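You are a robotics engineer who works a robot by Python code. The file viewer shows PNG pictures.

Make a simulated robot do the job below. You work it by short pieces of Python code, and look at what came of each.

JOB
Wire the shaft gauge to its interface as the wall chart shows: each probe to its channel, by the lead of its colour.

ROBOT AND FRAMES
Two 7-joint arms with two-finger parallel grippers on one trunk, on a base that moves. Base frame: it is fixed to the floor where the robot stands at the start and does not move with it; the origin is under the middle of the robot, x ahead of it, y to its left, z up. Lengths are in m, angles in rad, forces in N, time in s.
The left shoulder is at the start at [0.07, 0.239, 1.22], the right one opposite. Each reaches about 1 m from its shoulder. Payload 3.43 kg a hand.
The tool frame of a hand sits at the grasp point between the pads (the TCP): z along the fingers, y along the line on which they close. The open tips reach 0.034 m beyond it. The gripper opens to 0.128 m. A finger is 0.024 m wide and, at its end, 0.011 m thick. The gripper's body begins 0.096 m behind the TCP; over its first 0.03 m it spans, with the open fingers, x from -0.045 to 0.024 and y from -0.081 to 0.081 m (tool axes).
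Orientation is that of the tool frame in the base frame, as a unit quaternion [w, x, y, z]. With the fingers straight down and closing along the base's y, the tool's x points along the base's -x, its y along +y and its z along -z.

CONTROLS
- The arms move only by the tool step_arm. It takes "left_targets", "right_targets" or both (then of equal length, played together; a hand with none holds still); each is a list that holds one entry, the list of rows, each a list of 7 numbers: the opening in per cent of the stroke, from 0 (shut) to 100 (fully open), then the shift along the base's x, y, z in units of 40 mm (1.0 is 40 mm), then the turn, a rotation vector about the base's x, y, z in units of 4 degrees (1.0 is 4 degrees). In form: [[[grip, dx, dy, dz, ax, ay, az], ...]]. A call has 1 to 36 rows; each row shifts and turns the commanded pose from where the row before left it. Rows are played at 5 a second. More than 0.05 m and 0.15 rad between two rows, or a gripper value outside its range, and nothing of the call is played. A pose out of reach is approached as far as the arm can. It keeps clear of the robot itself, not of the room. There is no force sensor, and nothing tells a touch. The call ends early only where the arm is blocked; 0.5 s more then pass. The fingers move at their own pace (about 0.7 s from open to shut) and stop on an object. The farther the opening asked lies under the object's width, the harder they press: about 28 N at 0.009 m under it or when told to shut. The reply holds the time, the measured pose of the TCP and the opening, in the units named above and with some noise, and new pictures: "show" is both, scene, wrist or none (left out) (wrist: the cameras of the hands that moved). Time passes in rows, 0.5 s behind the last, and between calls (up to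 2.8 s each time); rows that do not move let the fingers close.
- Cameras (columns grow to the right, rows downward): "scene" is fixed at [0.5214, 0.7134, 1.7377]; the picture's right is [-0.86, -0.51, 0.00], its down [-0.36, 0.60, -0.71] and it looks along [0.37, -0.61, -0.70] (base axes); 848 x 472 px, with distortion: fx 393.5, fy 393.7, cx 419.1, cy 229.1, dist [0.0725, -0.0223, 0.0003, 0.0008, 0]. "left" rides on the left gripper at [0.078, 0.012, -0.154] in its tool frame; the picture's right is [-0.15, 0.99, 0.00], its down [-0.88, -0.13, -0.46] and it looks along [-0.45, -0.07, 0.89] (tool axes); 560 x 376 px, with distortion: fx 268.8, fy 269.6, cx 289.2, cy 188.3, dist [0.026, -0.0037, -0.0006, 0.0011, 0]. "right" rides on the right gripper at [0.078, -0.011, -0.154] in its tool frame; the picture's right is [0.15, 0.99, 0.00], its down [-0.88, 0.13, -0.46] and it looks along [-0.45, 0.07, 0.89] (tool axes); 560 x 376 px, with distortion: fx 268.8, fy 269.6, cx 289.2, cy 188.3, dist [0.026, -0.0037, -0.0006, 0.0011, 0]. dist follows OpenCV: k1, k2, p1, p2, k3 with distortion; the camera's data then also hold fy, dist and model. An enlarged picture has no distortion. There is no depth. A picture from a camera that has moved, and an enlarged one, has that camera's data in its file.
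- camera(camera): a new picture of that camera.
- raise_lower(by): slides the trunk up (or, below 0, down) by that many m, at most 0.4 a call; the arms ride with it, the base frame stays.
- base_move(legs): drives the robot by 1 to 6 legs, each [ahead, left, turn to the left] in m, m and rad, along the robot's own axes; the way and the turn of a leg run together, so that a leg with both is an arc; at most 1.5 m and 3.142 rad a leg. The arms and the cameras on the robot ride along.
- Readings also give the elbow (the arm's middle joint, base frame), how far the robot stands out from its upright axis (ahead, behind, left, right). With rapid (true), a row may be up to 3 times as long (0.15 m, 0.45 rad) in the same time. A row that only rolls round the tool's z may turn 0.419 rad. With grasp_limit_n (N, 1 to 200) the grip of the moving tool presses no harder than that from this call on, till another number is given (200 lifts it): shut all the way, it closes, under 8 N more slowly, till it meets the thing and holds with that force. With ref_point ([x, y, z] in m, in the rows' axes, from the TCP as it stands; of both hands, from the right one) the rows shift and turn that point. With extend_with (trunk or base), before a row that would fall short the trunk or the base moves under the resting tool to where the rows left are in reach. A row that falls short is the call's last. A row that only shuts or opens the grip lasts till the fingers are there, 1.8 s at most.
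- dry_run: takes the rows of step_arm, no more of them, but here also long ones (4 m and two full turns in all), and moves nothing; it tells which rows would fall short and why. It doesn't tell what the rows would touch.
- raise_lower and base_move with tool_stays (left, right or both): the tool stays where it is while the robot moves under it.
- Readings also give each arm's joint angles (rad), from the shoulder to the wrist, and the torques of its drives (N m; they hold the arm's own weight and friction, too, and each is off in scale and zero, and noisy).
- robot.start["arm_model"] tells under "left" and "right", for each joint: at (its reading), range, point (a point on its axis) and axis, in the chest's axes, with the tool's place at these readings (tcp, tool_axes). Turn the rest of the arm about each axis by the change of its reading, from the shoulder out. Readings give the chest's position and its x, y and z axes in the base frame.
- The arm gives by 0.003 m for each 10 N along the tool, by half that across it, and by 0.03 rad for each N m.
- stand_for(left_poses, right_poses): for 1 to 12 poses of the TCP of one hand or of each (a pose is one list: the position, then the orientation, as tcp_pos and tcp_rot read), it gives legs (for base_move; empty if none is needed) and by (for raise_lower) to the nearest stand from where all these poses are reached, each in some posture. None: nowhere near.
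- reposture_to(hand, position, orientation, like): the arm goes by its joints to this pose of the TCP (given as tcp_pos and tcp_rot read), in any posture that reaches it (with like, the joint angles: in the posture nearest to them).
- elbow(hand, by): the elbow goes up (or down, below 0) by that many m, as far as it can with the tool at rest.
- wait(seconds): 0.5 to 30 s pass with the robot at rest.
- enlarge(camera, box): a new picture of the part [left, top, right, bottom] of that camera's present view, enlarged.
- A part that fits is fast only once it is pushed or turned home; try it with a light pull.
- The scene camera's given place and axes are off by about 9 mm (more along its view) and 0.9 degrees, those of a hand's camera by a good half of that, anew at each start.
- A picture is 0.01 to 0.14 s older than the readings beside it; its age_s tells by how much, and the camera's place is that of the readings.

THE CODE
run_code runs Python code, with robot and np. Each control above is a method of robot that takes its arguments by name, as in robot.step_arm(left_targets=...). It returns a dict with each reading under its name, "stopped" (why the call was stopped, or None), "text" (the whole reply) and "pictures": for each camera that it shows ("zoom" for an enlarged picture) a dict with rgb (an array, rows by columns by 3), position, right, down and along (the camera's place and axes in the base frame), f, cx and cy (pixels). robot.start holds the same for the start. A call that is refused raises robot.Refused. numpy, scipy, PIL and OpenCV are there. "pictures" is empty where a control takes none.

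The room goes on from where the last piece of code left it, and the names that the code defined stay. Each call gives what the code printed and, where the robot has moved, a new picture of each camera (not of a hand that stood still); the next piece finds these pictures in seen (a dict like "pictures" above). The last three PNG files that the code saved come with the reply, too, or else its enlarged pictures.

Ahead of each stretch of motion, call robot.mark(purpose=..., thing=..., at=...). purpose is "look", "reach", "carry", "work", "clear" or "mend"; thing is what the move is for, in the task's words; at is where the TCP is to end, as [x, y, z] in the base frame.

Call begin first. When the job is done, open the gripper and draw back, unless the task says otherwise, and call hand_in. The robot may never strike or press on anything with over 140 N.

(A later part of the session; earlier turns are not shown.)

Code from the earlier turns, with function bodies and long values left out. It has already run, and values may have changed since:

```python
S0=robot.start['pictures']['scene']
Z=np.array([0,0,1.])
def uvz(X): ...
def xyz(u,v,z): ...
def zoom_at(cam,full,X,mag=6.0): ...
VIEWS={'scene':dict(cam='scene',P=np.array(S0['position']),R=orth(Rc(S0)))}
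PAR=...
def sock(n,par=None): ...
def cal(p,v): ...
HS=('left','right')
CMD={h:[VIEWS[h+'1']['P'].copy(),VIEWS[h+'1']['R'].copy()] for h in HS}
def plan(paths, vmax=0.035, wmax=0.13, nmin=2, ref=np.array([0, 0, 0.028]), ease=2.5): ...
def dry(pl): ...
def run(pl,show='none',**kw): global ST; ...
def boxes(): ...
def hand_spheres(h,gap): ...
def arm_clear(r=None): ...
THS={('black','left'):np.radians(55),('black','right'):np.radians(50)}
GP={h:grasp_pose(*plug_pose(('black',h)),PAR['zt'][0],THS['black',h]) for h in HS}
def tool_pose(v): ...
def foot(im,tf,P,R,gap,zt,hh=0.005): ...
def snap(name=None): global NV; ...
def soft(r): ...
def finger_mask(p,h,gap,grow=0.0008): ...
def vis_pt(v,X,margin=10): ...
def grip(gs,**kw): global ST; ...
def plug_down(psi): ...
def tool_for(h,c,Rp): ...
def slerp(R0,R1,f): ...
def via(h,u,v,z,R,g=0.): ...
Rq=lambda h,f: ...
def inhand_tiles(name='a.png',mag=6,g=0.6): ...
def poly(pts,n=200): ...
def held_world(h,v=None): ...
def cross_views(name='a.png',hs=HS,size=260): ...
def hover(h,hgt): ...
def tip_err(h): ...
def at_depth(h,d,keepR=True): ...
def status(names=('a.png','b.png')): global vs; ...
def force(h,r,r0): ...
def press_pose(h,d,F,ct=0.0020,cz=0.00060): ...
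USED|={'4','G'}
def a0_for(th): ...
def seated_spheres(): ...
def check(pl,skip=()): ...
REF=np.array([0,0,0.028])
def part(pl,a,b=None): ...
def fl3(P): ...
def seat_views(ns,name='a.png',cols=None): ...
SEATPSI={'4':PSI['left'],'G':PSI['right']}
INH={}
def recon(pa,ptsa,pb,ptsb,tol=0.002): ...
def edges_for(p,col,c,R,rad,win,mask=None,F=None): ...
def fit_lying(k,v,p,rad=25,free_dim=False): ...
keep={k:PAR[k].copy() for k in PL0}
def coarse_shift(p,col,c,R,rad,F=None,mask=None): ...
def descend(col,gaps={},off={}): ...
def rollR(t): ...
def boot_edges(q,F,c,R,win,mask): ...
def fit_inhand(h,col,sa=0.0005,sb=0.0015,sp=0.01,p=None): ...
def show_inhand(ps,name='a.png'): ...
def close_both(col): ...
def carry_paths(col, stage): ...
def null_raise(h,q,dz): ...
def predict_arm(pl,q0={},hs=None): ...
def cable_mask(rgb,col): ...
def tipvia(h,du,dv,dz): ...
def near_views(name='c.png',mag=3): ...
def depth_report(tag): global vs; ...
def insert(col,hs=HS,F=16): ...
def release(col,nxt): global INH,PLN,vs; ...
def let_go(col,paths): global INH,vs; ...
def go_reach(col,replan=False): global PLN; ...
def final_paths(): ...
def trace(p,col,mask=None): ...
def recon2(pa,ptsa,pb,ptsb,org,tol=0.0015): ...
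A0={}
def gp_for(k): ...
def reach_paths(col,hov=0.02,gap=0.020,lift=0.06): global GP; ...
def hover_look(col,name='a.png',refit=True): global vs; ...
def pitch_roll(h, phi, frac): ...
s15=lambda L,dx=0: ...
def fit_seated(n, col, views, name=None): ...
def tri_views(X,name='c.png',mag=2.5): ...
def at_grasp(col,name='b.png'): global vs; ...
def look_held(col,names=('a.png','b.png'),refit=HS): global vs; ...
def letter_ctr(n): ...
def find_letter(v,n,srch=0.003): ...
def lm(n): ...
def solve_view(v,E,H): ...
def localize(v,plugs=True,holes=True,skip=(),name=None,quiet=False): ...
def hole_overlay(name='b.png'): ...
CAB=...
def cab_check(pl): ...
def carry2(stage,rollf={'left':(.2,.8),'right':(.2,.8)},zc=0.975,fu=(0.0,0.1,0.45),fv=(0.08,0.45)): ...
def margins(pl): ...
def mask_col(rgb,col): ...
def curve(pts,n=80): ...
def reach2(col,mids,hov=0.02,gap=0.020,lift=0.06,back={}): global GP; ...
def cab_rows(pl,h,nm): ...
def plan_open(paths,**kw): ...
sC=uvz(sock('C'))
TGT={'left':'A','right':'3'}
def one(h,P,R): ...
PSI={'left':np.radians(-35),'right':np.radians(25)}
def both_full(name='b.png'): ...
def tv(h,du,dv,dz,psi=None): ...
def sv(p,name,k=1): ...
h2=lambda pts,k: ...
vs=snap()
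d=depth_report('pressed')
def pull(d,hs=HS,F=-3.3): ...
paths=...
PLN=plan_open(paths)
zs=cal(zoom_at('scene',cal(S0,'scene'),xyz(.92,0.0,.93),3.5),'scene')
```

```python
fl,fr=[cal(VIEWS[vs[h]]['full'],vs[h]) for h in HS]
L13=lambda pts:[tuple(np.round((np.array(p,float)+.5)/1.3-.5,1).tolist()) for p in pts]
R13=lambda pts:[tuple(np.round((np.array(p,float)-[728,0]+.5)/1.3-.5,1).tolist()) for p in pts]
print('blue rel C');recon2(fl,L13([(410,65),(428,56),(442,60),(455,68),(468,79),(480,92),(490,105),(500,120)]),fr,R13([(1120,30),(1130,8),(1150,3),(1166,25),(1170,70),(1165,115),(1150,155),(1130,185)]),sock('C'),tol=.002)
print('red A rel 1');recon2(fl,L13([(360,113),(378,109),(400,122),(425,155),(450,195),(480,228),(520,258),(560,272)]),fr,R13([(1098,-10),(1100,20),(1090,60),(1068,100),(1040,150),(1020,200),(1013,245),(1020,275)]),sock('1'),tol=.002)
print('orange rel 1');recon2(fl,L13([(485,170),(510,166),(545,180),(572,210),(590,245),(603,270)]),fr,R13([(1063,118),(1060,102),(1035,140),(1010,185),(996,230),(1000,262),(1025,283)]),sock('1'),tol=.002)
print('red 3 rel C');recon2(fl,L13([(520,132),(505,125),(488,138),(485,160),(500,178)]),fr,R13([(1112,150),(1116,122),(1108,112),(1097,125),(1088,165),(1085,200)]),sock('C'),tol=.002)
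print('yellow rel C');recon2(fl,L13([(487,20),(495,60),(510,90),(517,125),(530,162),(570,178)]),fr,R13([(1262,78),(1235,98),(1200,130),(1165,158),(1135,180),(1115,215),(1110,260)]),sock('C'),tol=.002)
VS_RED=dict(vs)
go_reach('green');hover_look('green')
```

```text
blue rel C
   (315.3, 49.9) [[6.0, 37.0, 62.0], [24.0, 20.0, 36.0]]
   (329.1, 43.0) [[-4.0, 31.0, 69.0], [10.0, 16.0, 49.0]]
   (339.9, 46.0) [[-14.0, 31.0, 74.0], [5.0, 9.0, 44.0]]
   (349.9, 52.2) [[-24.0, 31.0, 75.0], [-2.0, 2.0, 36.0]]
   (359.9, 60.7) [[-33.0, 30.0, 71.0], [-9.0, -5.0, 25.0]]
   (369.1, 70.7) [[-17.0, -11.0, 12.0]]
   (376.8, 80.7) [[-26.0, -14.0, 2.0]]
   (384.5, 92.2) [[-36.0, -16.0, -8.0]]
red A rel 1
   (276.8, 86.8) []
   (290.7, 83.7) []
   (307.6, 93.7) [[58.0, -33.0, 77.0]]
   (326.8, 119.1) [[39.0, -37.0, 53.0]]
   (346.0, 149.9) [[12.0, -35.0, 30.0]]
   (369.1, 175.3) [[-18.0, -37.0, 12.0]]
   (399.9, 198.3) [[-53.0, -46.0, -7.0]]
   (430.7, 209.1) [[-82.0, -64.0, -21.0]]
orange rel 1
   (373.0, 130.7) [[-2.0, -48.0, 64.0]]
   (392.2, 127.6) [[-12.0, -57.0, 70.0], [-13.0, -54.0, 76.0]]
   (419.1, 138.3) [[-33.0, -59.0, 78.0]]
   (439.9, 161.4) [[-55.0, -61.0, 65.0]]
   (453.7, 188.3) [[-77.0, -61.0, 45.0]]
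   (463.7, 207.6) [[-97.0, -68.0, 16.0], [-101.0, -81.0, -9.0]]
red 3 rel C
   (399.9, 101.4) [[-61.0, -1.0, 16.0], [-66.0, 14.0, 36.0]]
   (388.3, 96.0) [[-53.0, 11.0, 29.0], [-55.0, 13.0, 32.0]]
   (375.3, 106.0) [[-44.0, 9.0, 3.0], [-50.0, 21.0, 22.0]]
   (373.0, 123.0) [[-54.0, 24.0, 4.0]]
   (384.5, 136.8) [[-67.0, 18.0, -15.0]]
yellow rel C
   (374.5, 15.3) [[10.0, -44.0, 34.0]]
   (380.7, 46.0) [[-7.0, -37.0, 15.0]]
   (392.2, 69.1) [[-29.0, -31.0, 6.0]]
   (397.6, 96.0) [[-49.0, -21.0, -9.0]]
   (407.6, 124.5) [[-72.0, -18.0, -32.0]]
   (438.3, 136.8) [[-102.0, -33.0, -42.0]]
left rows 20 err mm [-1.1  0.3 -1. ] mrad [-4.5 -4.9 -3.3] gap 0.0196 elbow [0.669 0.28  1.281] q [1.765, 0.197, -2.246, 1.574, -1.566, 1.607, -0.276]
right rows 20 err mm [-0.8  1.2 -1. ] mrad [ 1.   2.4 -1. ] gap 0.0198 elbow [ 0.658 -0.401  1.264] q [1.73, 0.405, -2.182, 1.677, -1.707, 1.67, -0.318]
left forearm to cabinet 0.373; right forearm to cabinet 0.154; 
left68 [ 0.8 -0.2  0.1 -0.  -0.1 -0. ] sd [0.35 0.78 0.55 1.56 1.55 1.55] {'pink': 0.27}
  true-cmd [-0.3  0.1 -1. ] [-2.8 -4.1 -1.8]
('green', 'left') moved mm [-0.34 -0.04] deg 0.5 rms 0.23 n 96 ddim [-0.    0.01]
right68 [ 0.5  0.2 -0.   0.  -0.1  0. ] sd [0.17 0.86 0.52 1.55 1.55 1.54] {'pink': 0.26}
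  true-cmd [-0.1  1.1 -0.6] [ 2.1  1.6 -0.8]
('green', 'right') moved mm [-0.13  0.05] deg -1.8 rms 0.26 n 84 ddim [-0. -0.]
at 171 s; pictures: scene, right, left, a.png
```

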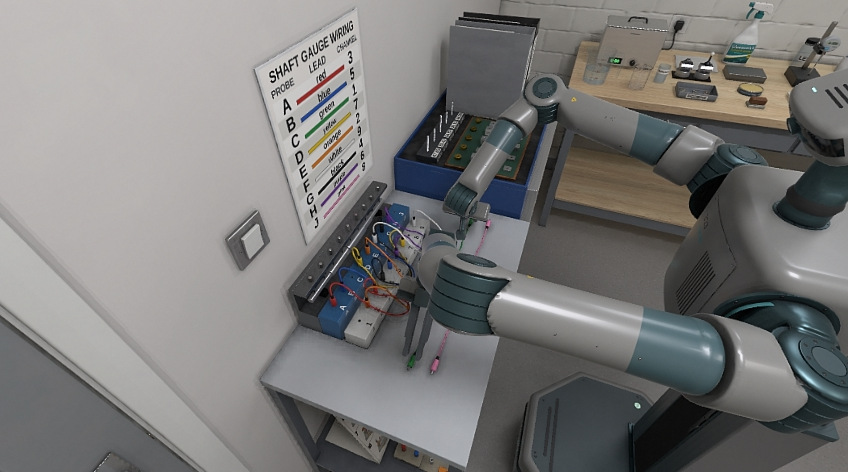

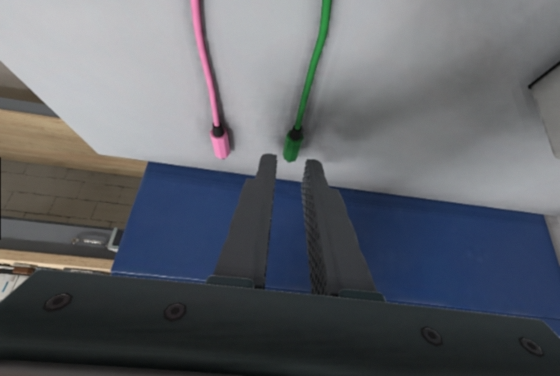

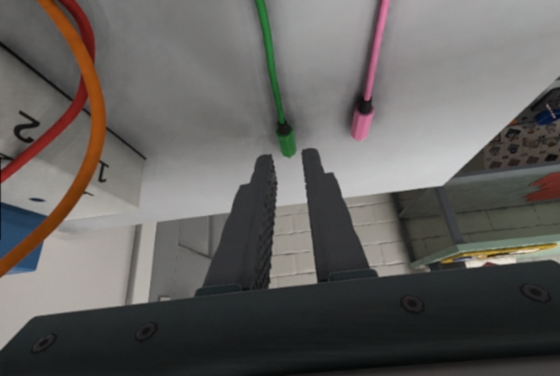

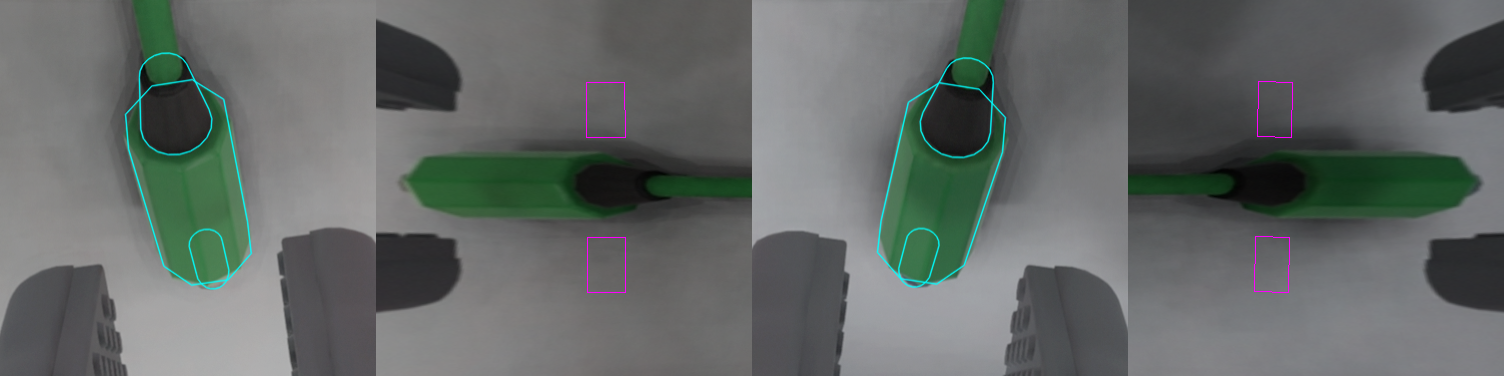

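```python
print(a0_for(THS['green','right']),[(keep['green',h][2],PAR['green',h][2]) for h in HS])
for h in HS:
    PAR['green',h][2]=keep['green',h][2]*0.6+PAR['green',h][2]*0.4;A0['green',h]=-0.0104;GP[h]=gp_for(('green',h))
descend('green',off={'right':-Z*0.0004});at_grasp('green')
```

```text
-0.009085066634855473 [(np.float64(1.7231693282165672), np.float64(1.7324321872505393)), (np.float64(-1.401817178357206), np.float64(-1.4328872294687498))]
{'l table': (np.float64(2.0), 'row', 4, 'pt', 2), 'r table': (np.float64(2.0), 'row', 4, 'pt', 2), 'hands': (36, 'row', 4)}
 seated plugs {}
left rows 4 err mm [ 1.  -1.1  0.2] mrad [2.6 2.1 4.3] gap 0.0196 elbow [0.675 0.275 1.264] q [1.726, 0.178, -2.257, 1.539, -1.576, 1.602, -0.271]
right rows 4 err mm [-0.9 -0.  -0.1] mrad [-5.3 -2.3  3.8] gap 0.0198 elbow [ 0.661 -0.395  1.25 ] q [1.696, 0.391, -2.192, 1.649, -1.724, 1.66, -0.304]
left69 [-0.   0.2 -0.2  0.1 -0.1 -0.1] sd [0.17 0.51 0.26 1.54 1.51 1.52] {'pink': 0.26, 'green': 0.34}
  true-cmd [ 0.6 -1.  -0.5] corner [-11.3  -0.5  -5.1] in hand [ 0.1  0.4 37.4] [-0.7628 -0.0053  0.6466]
right69 [ 0.1  0.  -0.3 -0.  -0.1  0.2] sd [0.13 0.55 0.26 1.54 1.51 1.52] {'pink': 0.29, 'green': 0.31}
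  true-cmd [ 0.5 -0.2  0. ] corner [-10.    0.6  -4.6] in hand [ 1.4 -0.6 37. ] [-0.7622 -0.004   0.6473]
at 172 s; pictures: scene, right, left, 2292_zoom.png, 2293_zoom.png, 2294_zoom.png
```

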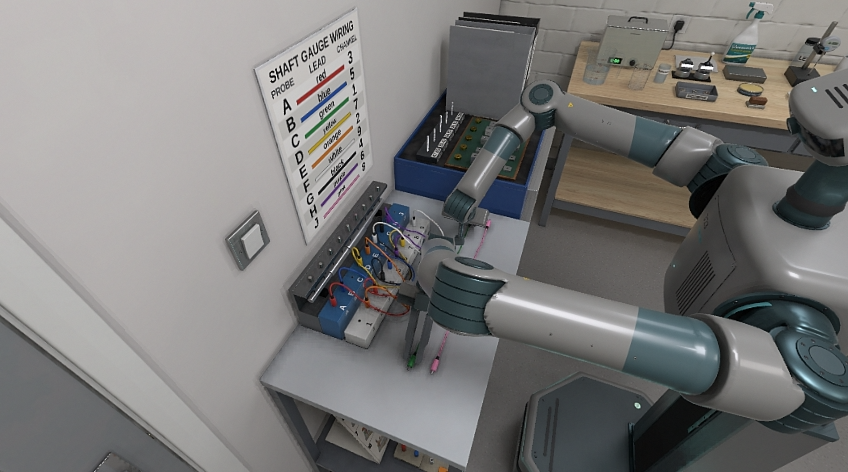

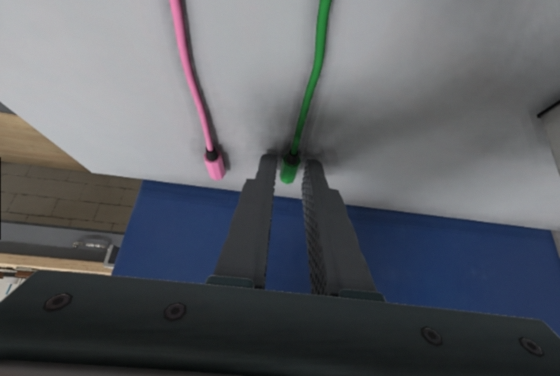

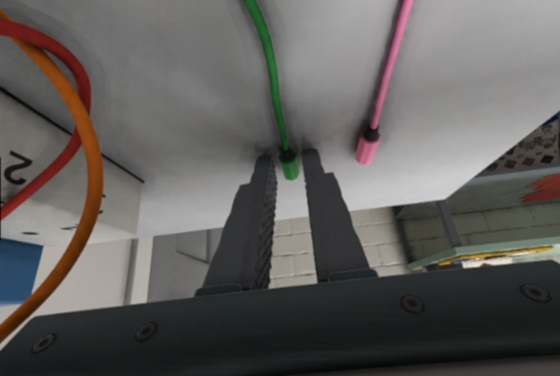

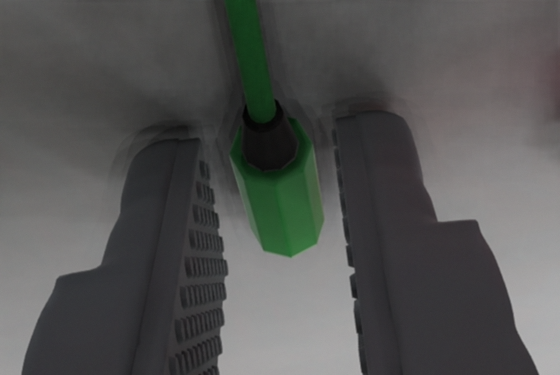

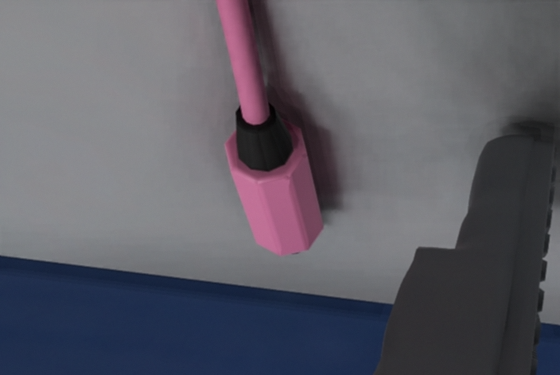

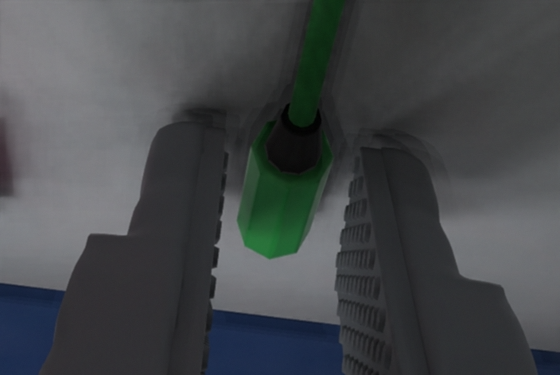

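```python
close_both('green')
s1=uvz(sock('1'))
CAB['blueB']=curve(sC+np.array([(0,46,40),(2,40,58),(10,16,50),(5,9,44),(-2,2,35),(-9,-5,25),(-17,-11,13),(-26,-14,3),(-36,-16,-8),(-60,-21,-28),(-97,-35,-36)])/1000)
CAB['yellowD']=curve(sC+np.array([(10,-44,34),(-7,-37,15),(-29,-31,4),(-49,-21,-9),(-72,-18,-30),(-102,-33,-38)])/1000)
CAB['orange']=curve(np.vstack([s1+np.array([(0,-46,40),(-2,-48,62),(-13,-55,73),(-33,-59,77),(-55,-61,65),(-77,-61,45),(-97,-68,16),(-103,-90,-9)])/1000,[(.86,.03,.885),(.89,.005,.905),(.92,-.005,.94),(.95,.0,.975),(.98,.0,.995),(1.01,-.012,1.0)]]))
CAB['redA']=curve(s1+np.array([(65,0,80),(66,-15,95),(58,-33,77),(39,-37,53),(12,-35,30),(-18,-37,12),(-53,-46,-7),(-82,-64,-21)])/1000)
CAB['red3']=curve(sC+np.array([(-65,0,5),(-61,2,20),(-54,12,30),(-50,21,22),(-54,24,4),(-67,18,-15),(-85,10,-32)])/1000)
TGT={'left':'1','right':'C'}
for ps in (-10,0,10,20,30,40):
    PSI['right']=np.radians(ps);P,R,_=hover('right',-.010);print('psi',ps);o=one('right',P,R);cab_check(o)
    PSI['left']=np.radians(-38);o.update(one('left',*hover('left',-.010)[:2]));check(o)
cab_check(one('left',*hover('left',-.010)[:2]))
```

```text
{'left': 0.0115, 'right': 0.0115} None
left in-hand d(a,s,k) mm [ 0.23 -0.15  0.2 ] pitch/yaw mrad [ 7. -7.] roll 20 boot 0.01 res 0.062 62 c [-0.2 -0.2 37.4]
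right in-hand d(a,s,k) mm [ 0.04 -0.27  0.12] pitch/yaw mrad [-2. -4.] roll 21 boot 0.01 res 0.054 64 c [ 1.3 -0.3 36.9]
psi -10
 cables {'r orange': (21, 'row', 0, 'pt', 13, [0.94, 0.12, 0.97]), 'r blueB': (1, 'row', 0, 'pt', 30, [1.01, 0.07, 0.96]), 'r yellowD': (19, 'row', 0, 'pt', 25, [1.0, 0.04, 0.94]), 'r red3': (14, 'row', 0, 'pt', 8, [0.97, 0.09, 0.96])}
{'l white': (np.float64(7.8), 'row', 0, 'pt', 1), 'l blue': (np.float64(18.6), 'row', 0, 'pt', 3), 'r blue': (np.float64(6.3), 'row', 0, 'pt', 1), 'hands': (27, 'row', 0)}
 seated plugs {'rB': (22, 0, 7)}
psi 0
 cables {'r orange': (22, 'row', 0, 'pt', 13, [0.94, 0.12, 0.97]), 'r blueB': (1, 'row', 0, 'pt', 28, [1.0, 0.06, 0.94]), 'r yellowD': (16, 'row', 0, 'pt', 29, [1.0, 0.04, 0.94]), 'r red3': (12, 'row', 0, 'pt', 9, [0.97, 0.09, 0.96])}
{'l white': (np.float64(7.8), 'row', 0, 'pt', 1), 'l blue': (np.float64(18.6), 'row', 0, 'pt', 3), 'r blue': (np.float64(6.3), 'row', 0, 'pt', 1), 'hands': (47, 'row', 0)}
 seated plugs {'rD': (23, 0, 31)}
psi 10
 cables {'r orange': (28, 'row', 0, 'pt', 13, [0.94, 0.11, 0.97]), 'r blueB': (-1, 'row', 0, 'pt', 28, [1.0, 0.06, 0.94]), 'r yellowD': (13, 'row', 0, 'pt', 29, [1.0, 0.04, 0.94]), 'r red3': (11, 'row', 0, 'pt', 9, [0.97, 0.09, 0.96])}
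{'l white': (np.float64(7.8), 'row', 0, 'pt', 1), 'l blue': (np.float64(18.6), 'row', 0, 'pt', 3), 'r blue': (np.float64(6.3), 'row', 0, 'pt', 1), 'hands': (53, 'row', 0)}
 seated plugs {'rD': (22, 0, 31)}
psi 20
 cables {'r white': (27, 'row', 0, 'pt', 60, [0.93, -0.06, 1.0]), 'r orange': (25, 'row', 0, 'pt', 41, [0.96, 0.0, 0.98]), 'r blueB': (1, 'row', 0, 'pt', 28, [1.0, 0.06, 0.94]), 'r yellowD': (11, 'row', 0, 'pt', 29, [1.0, 0.04, 0.94]), 'r red3': (13, 'row', 0, 'pt', 9, [0.96, 0.09, 0.96])}
{'l white': (np.float64(7.8), 'row', 0, 'pt', 1), 'l blue': (np.float64(18.6), 'row', 0, 'pt', 3), 'r blue': (np.float64(6.3), 'row', 0, 'pt', 1), 'hands': (70, 'row', 0)}
 seated plugs {'rD': (20, 0, 29)}
psi 30
 cables {'r white': (18, 'row', 0, 'pt', 60, [0.95, -0.06, 1.0]), 'r orange': (13, 'row', 0, 'pt', 41, [0.96, 0.0, 0.99]), 'r blueB': (2, 'row', 0, 'pt', 89, [1.01, 0.07, 0.96]), 'r yellowD': (9, 'row', 0, 'pt', 29, [1.01, 0.04, 0.94]), 'r red3': (17, 'row', 0, 'pt', 9, [0.96, 0.08, 0.96])}
{'l white': (np.float64(7.8), 'row', 0, 'pt', 1), 'l blue': (np.float64(18.6), 'row', 0, 'pt', 3), 'r blue': (np.float64(6.3), 'row', 0, 'pt', 1), 'hands': (89, 'row', 0)}
 seated plugs {'rD': (16, 0, 35)}
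psi 40
 cables {'r white': (12, 'row', 0, 'pt', 60, [0.97, -0.07, 1.01]), 'r orange': (3, 'row', 0, 'pt', 41, [0.97, 0.0, 0.99]), 'r blueB': (2, 'row', 0, 'pt', 89, [1.01, 0.07, 0.96]), 'r yellowD': (8, 'row', 0, 'pt', 29, [1.01, 0.04, 0.95]), 'r red3': (22, 'row', 0, 'pt', 9, [0.96, 0.08, 0.96])}
{'l white': (np.float64(7.8), 'row', 0, 'pt', 1), 'l blue': (np.float64(18.6), 'row', 0, 'pt', 3), 'r blue': (np.float64(6.3), 'row', 0, 'pt', 1), 'hands': (91, 'row', 0)}
 seated plugs {'rD': (11, 0, 33)}
 cables {'l redA': (19, 'row', 0, 'pt', 27, [0.95, 0.13, 0.92])}
at 173 s; pictures: scene, right, left, a.png
```

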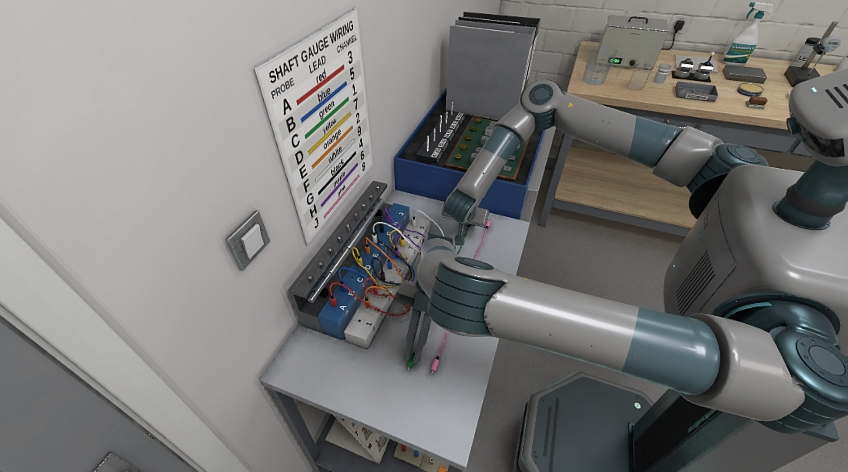

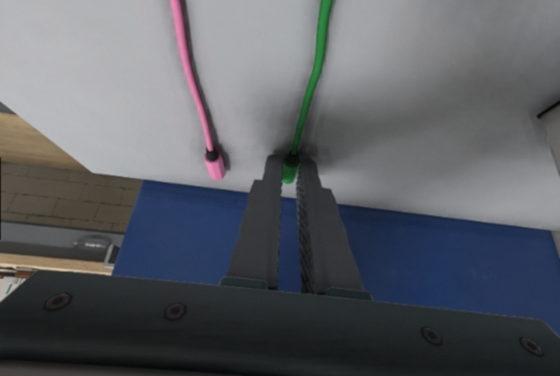

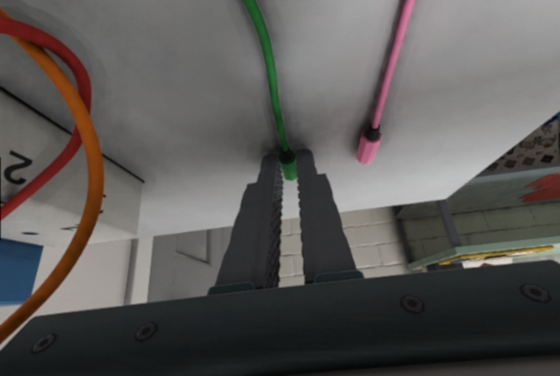

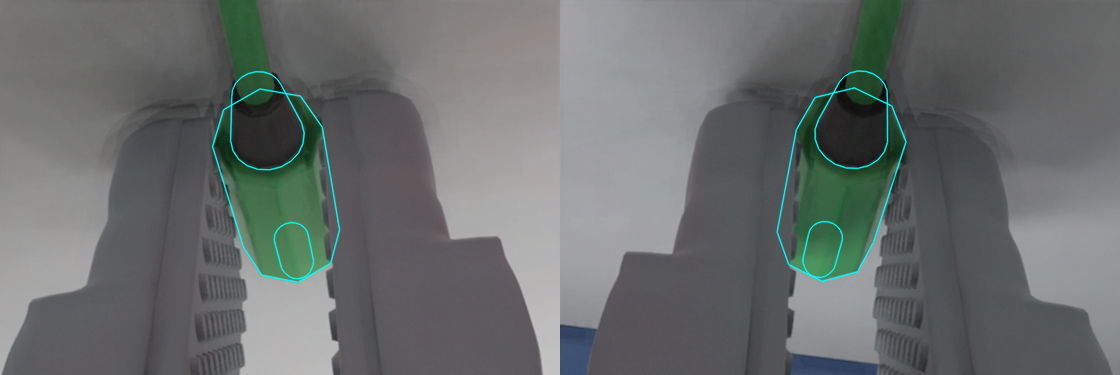

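```python
PSI={'left':np.radians(-38),'right':np.radians(27)}
for h in HS: CMD[h]=list(tool_pose(vs[h]))
def carry3(W):
    return {h:[via(h,u,v,z,pitch_roll(h,ph,fr_)) for (u,v,z,ph,fr_) in W[h]] for h in HS}
print({h:uvz(CMD[h][0]+CMD[h][1]@INH[h][0]).round(3) for h in HS})
W={'left':[(.797,.197,.897,5,.45),(.785,.195,.945,42,.85),(.795,.196,.965,84,1),(.84,.195,.958,90,1)],
   'right':[(.793,-.300,.897,5,.45),(.775,-.185,.95,42,.85),(.785,-.03,.985,84,1),(.86,.012,.995,90,1)]}
pl=plan(carry3(W),vmax=0.03);check(pl);cab_check(pl);print(margins(pl),len(pl['left']['rows']));predict_arm(pl);t=dry(pl)['text']
cab_rows(pl,'right','white');cab_rows(pl,'left','orange')
for h in HS:
    print(h,[int(1000*(uvz(P+hand_spheres(h,.012)[48:,:3]@R.T)[:,2]-hand_spheres(h,.012)[48:,3]-.851).min()) for P,R in zip(pl[h]['P'],pl[h]['R'])])
```

```text
{'left': array([0.8  , 0.203, 0.857]), 'right': array([ 0.798, -0.319,  0.857])}
{'l table': (np.float64(1.6), 'row', 0, 'pt', 3), 'r table': (np.float64(2.1), 'row', 0, 'pt', 3), 'hands': (33, 'row', 0)}
 seated plugs {}
 cables {'l orange': (5, 'row', 0, 'pt', 62, [0.88, 0.11, 0.95]), 'r white': (10, 'row', 0, 'pt', 85, [0.82, -0.11, 0.95])}
{'left': (np.float64(0.23), 'joint', 3, 'row', 14), 'right': (np.float64(0.19), 'joint', 3, 'row', 15)} 22
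left pred q [ 1.73  1.06 -2.02  2.08 -2.23  0.49  0.75] elbow [0.48  0.577 1.242] min margin 0.23 cab 0.366
right pred q [ 1.53  0.46 -1.66  2.05 -2.5   1.2   1.34] elbow [ 0.654 -0.419  1.198] min margin 0.19 cab 0.133
every row is in reach
right white 9(85) 12(85) 22(85) 37(85) 52(85) 67(85) 82(85) 100(85) 110(39) 102(31) 89(27) 75(27) 61(89) 49(89) 41(88) 39(88) 44(87) 54(87) 64(87) 63(25) 55(25) 50(25) 49(25)
left orange 4(62) 9(62) 22(62) 44(62) 64(62) 75(15) 84(15) 91(11) 97(7) 101(3) 105(3) 108(89) 110(89) 111(89) 113(27) 114(27) 113(88) 112(88) 110(88) 103(88) 93(88) 88(88) 86(88)
left [79, 81, 89, 100, 106, 109, 113, 121, 132, 144, 155, 163, 170, 176, 182, 186, 185, 182, 178, 174, 169, 166, 165]
right [79, 80, 85, 93, 97, 99, 105, 112, 121, 131, 140, 149, 158, 168, 177, 186, 192, 193, 194, 196, 198, 199, 200]
at 173 s; pictures: scene
```

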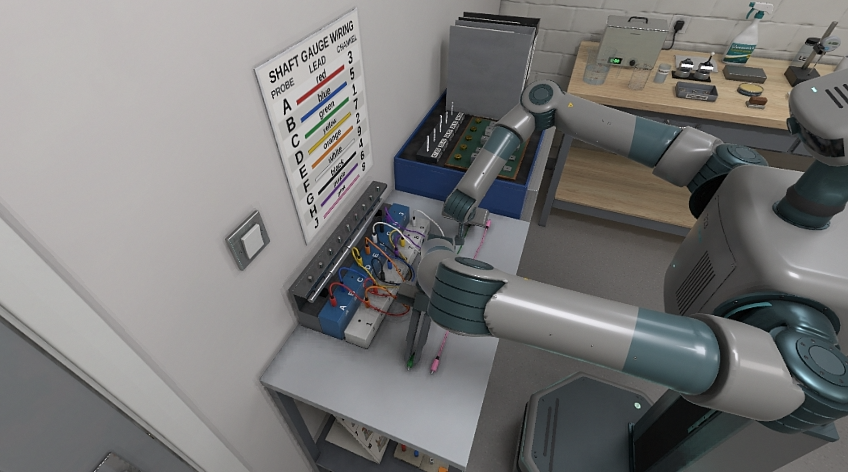

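```python
robot.mark(purpose='carry',thing='green lead',at=fl3(hover('left',.006)[0]))
run(pl);arm_clear();look_held('green');both_full()
zs=cal(zoom_at('scene',cal(S0,'scene'),xyz(.89,0.02,.93),3.5),'scene');sv(zs,'c.png',1.5)
```

```text
left rows 22 err mm [-1.4  1.4 -0.4] mrad [ 4.4 -2.6  3. ] gap 0.0114 elbow [0.472 0.584 1.23 ] q [1.637, 1.08, -1.906, 2.103, -2.227, 0.553, 0.714]
right rows 22 err mm [-1.2  2.1 -0.5] mrad [-0.2 -0.3 -0.2] gap 0.0111 elbow [ 0.653 -0.419  1.195] q [1.511, 0.463, -1.644, 2.068, -2.512, 1.213, 1.335]
left forearm to cabinet 0.671; right forearm to cabinet 0.133; 
left in-hand d(a,s,k) mm [ 0.05  0.02 -0.01] pitch/yaw mrad [-1.  2.] roll 21 boot -0.25 res 0.072 58 c [-0.2 -0.1 37.4]
   left true-cmd [-0.5  0.8  0.9] tip [-112.87   28.09   39.22] tilt [1. 2.] holes ['1', 'lA', 'lB', 'lC', 'l1', 'l2', 'l5']
right in-hand d(a,s,k) mm [ 0.07  0.11 -0.22] pitch/yaw mrad [3. 1.] roll 21 boot -0.11 res 0.076 57 c [ 1.4 -0.2 37.1]
   right true-cmd [-0.3  0.3  0.2] tip [-157.09  -63.06   40.61] tilt [3. 0.] holes ['J', '1', '8', 'lA', 'lB', 'lC', 'lD', 'lE', 'lG', 'lH', 'lJ', 'l1', 'l2', 'l7', 'l8', 'l9']
at 178 s; pictures: scene, right, left, a.png, b.png, c.png
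```

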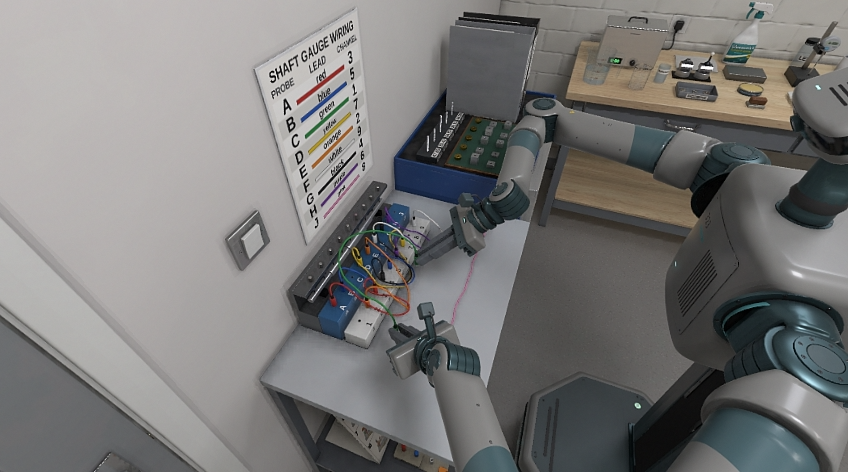

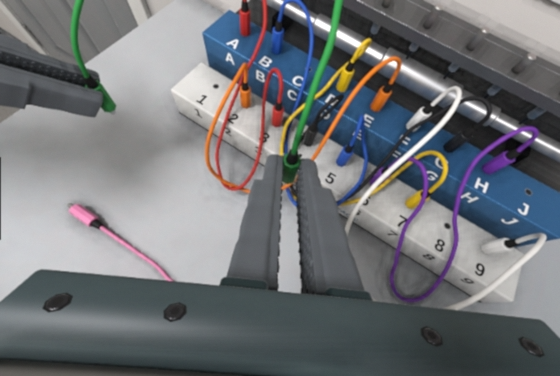

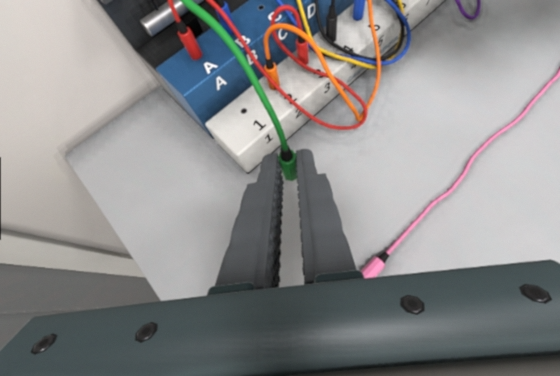

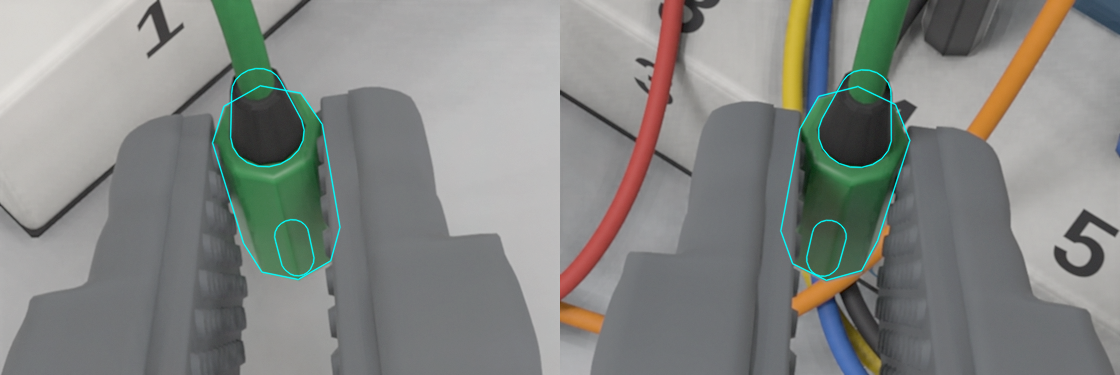

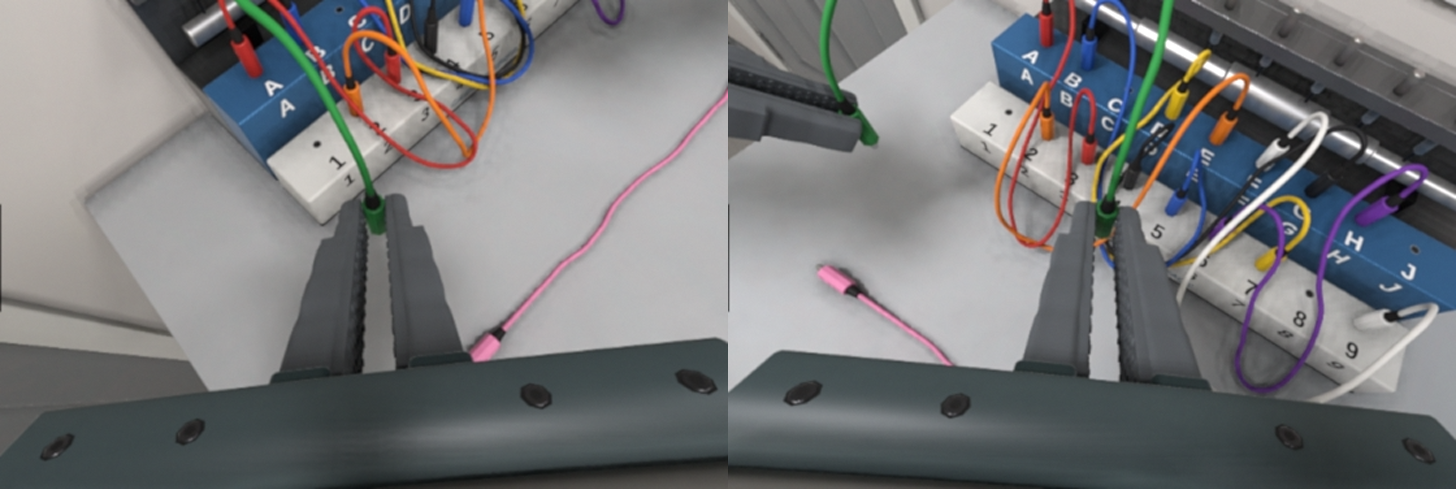

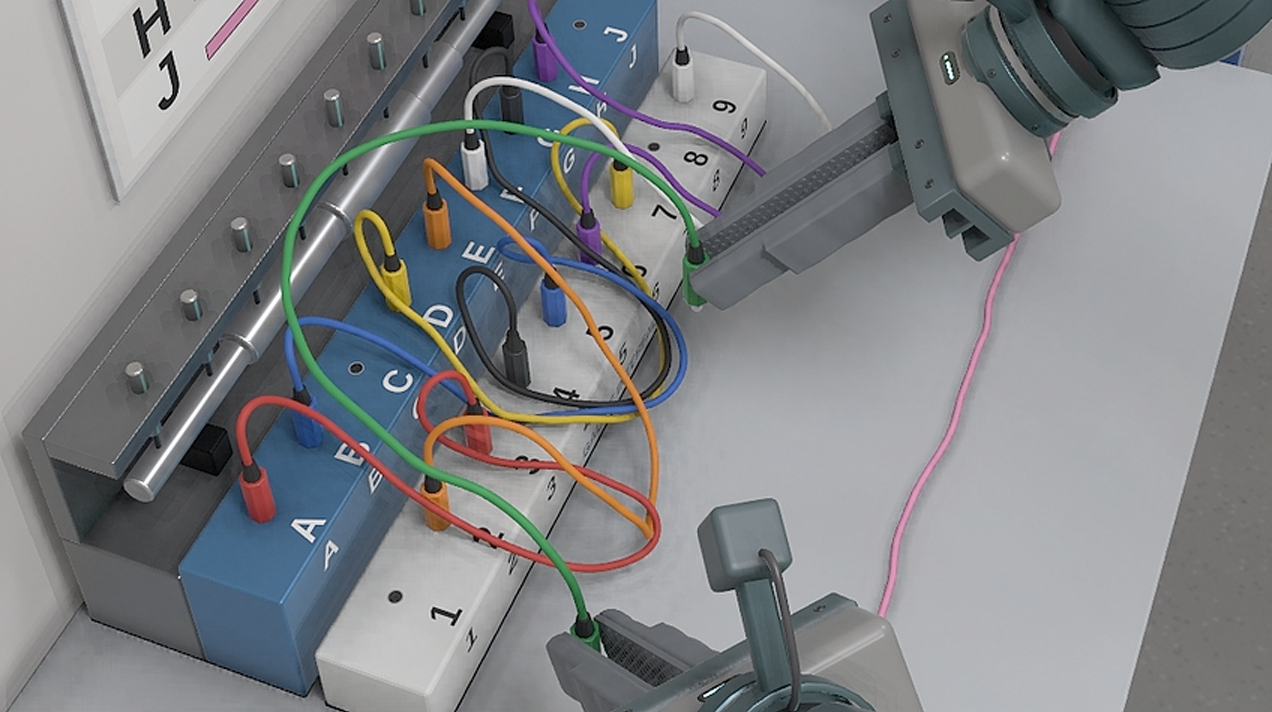

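```python
fl,fr=[cal(VIEWS[vs[h]]['full'],vs[h]) for h in HS]
Sg=h2([(585,620),(570,575),(540,535),(490,495),(430,470),(380,432),(330,385),(295,330),(287,280),(297,225),(330,170),(385,140),(450,126),(510,127),(570,141),(630,162),(675,195),(695,245)],1.5)
print('L-S');recon2(fl,L13([(355,150),(325,100),(300,55),(270,22),(243,2)]),zs,Sg[:9],np.zeros(3),tol=.003)
print('R-S right leg');recon2(fr,R13([(1125,160),(1145,90),(1162,30),(1167,2)]),zs,Sg[9:],np.zeros(3),tol=.003)
print('R-S left leg');recon2(fr,R13([(830,65),(826,25),(835,2)]),zs,Sg[:9],np.zeros(3),tol=.003)
print({k:np.round(v,3).tolist() for k,v in boxes().items()})
def ray(p,uv):
    d=p['along']+p['right']*(uv[0]-p['cx'])/p['f']+p['down']*(uv[1]-p['cy'])/p['f'];return d/np.linalg.norm(d)
for uv in Sg[4:15:2]:
    d_=ray(zs,uv);print(uv,[uvz(zs['position']+d_*(z-zs['position'][2])/d_[2]).round(3).tolist() for z in (0.98,1.02,1.06,1.10)])
```

```text
L-S
   (273.0, 115.3) [[847.0, 194.0, 1010.0]]
   (249.9, 76.8) [[857.0, 195.0, 1032.0]]
   (230.7, 42.2) [[876.0, 190.0, 1039.0]]
   (207.6, 16.8) [[906.0, 185.0, 1035.0]]
   (186.8, 1.4) [[904.0, 192.0, 1048.0]]
R-S right leg
   (305.3, 123.0) [[867.0, 12.0, 1043.0]]
   (320.7, 69.1) [[885.0, 18.0, 1066.0]]
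   (333.7, 23.0) [[904.0, 24.0, 1077.0]]
   (337.6, 1.4) [[913.0, 28.0, 1082.0]]
R-S left leg
   (78.3, 49.9) [[846.0, 193.0, 1005.0]]
   (75.3, 19.1) [[857.0, 192.0, 1024.0]]
   (82.2, 1.4) [[867.0, 190.0, 1031.0]]
{'table': [[0.615, -0.397, 0.0], [1.11, 0.365, 0.851]], 'white': [[0.914, -0.241, 0.0], [0.972, 0.209, 0.896]], 'blue': [[0.984, -0.241, 0.0], [1.037, 0.209, 0.931]], 'bed': [[1.037, -0.241, 0.0], [1.11, 0.209, 0.921]], 'gantry': [[1.055, -0.245, 0.0], [1.11, 0.209, 0.996]], 'knobs': [[1.067, -0.245, 0.0], [1.11, 0.209, 1.016]], 'wall': [[1.095, -2.0, 0.0], [1.5, 2.0, 3.0]], 'cab': [[0.61, -1.1, 0.0], [1.11, -0.389, 0.993]], 'cabtop': [[0.68, -1.1, 0.0], [1.11, -0.47, 1.041]]}
(np.float64(286.5), np.float64(313.2)) [[0.935, 0.149, 0.98], [0.918, 0.175, 1.02], [0.901, 0.2, 1.06], [0.885, 0.225, 1.1]]
(np.float64(219.8), np.float64(256.5)) [[0.999, 0.122, 0.98], [0.979, 0.149, 1.02], [0.959, 0.176, 1.06], [0.939, 0.202, 1.1]]
(np.float64(191.2), np.float64(186.5)) [[1.05, 0.072, 0.98], [1.027, 0.101, 1.02], [1.004, 0.131, 1.06], [0.981, 0.16, 1.1]]
(np.float64(219.8), np.float64(113.2)) [[1.066, -0.002, 0.98], [1.042, 0.032, 1.02], [1.019, 0.065, 1.06], [0.995, 0.098, 1.1]]
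(np.float64(299.8), np.float64(83.8)) [[1.023, -0.052, 0.98], [1.002, -0.017, 1.02], [0.98, 0.019, 1.06], [0.959, 0.055, 1.1]]
(np.float64(379.8), np.float64(93.8)) [[0.96, -0.064, 0.98], [0.942, -0.028, 1.02], [0.924, 0.009, 1.06], [0.906, 0.045, 1.1]]
at 178 s; pictures: none, as the robot has not moved
```

```python
def al(h,a,l,z):
    p=PSI[h];return tv(h,(a*np.cos(p)-l*np.sin(p))/1000,(a*np.sin(p)+l*np.cos(p))/1000,z/1000)
for h in HS: CMD[h]=list(tool_pose(vs[h]))
fp={'left':[tv('left',-.055,.014,.040),tv('left',-.018,.004,.030),tv('left',-.004,.001,.016),tv('left',-.001,0,.009)],
    'right':[al('right',-85,-6,43),al('right',-32,-12,33),al('right',-6,-12,18),al('right',0,-11,9)]}
pl=plan(fp,vmax=0.022,ease=2);check(pl);cab_check(pl);predict_arm(pl);t=dry(pl)['text']
for nm in('blueB','yellowD','orange','red3'): cab_rows(pl,'right',nm)
```

```text
{'hands': (95, 'row', 11)}
 seated plugs {'rD': (6, 11, 29)}
 cables {'l redA': (27, 'row', 11, 'pt', 88, [0.95, 0.13, 0.92]), 'l orange': (29, 'row', 11, 'pt', 27, [0.95, 0.12, 0.94]), 'r orange': (15, 'row', 11, 'pt', 37, [0.98, 0.0, 0.99]), 'r blueB': (0, 'row', 11, 'pt', 1, [1.01, 0.07, 0.96]), 'r yellowD': (9, 'row', 11, 'pt', 25, [1.02, 0.04, 0.95])}
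left pred q [ 1.62  0.83 -1.97  1.71 -1.99  0.39  0.52] elbow [0.559 0.515 1.226] min margin 0.42 cab 0.639
right pred q [ 1.48  0.23 -1.66  1.39 -2.35  0.86  1.02] elbow [ 0.678 -0.325  1.183] min margin 0.36 cab 0.131
every row is in reach
right blueB 98(87) 95(87) 88(87) 81(87) 78(87) 69(87) 54(87) 37(87) 20(87) 7(87) 3(1) 0(1)
right yellowD 98(87) 95(87) 88(87) 82(87) 74(87) 59(87) 46(87) 33(87) 23(87) 18(87) 10(25) 9(25)
right orange 65(87) 62(87) 52(87) 40(87) 31(87) 21(25) 15(25) 16(29) 17(33) 19(37) 14(37) 14(37)
right red3 112(87) 108(87) 95(87) 79(87) 64(87) 52(87) 43(87) 39(1) 34(1) 35(5) 33(9) 30(9)
at 178 s; pictures: scene
```

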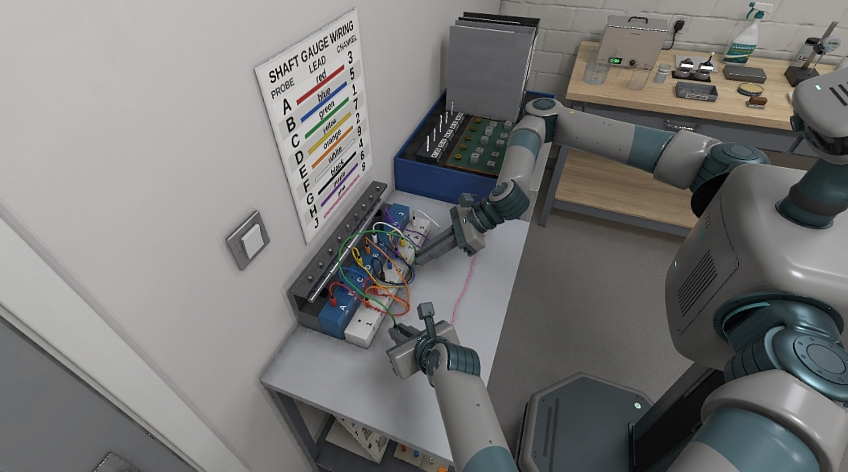

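```python
run(pl);look_held('green');near_views();both_full()
zs=cal(zoom_at('scene',cal(S0,'scene'),xyz(1.02,0.1,.98),4),'scene');sv(zs,'a.png',1.5)
```

```text
left rows 11 err mm [ 0.1  0.1 -0.9] mrad [0.2 0.3 1.4] gap 0.0114 elbow [0.56  0.518 1.23 ] q [1.639, 0.831, -1.979, 1.726, -2.014, 0.391, 0.548]
right rows 11 err mm [-0.7  0.1 -1. ] mrad [ 0.4 -3.1 -0.2] gap 0.0111 elbow [ 0.676 -0.327  1.185] q [1.491, 0.244, -1.658, 1.422, -2.363, 0.871, 1.035]
left in-hand d(a,s,k) mm [ 0.03 -0.   -0.02] pitch/yaw mrad [-2. -2.] roll 20 boot -0.21 res 0.066 58 c [-0.2 -0.1 37.5]
   left true-cmd [ 0.7  0.3 -0. ] tip [-0.33  0.35  8.95] tilt [-1.  2.] holes ['C', 'lA', 'lB', 'lC', 'lD', 'l2', 'l5']
right in-hand d(a,s,k) mm [0.01 0.02 0.05] pitch/yaw mrad [-3.  4.] roll 20 boot -0.11 res 0.062 62 c [ 1.4 -0.1 37.1]
   right true-cmd [-0.1 -0.9 -0.4] tip [  4.94 -10.77   8.62] tilt [ 1. -3.] holes ['1', 'lA', 'lB', 'l1', 'l2']
at 181 s; pictures: scene, right, left, c.png, b.png, a.png
```

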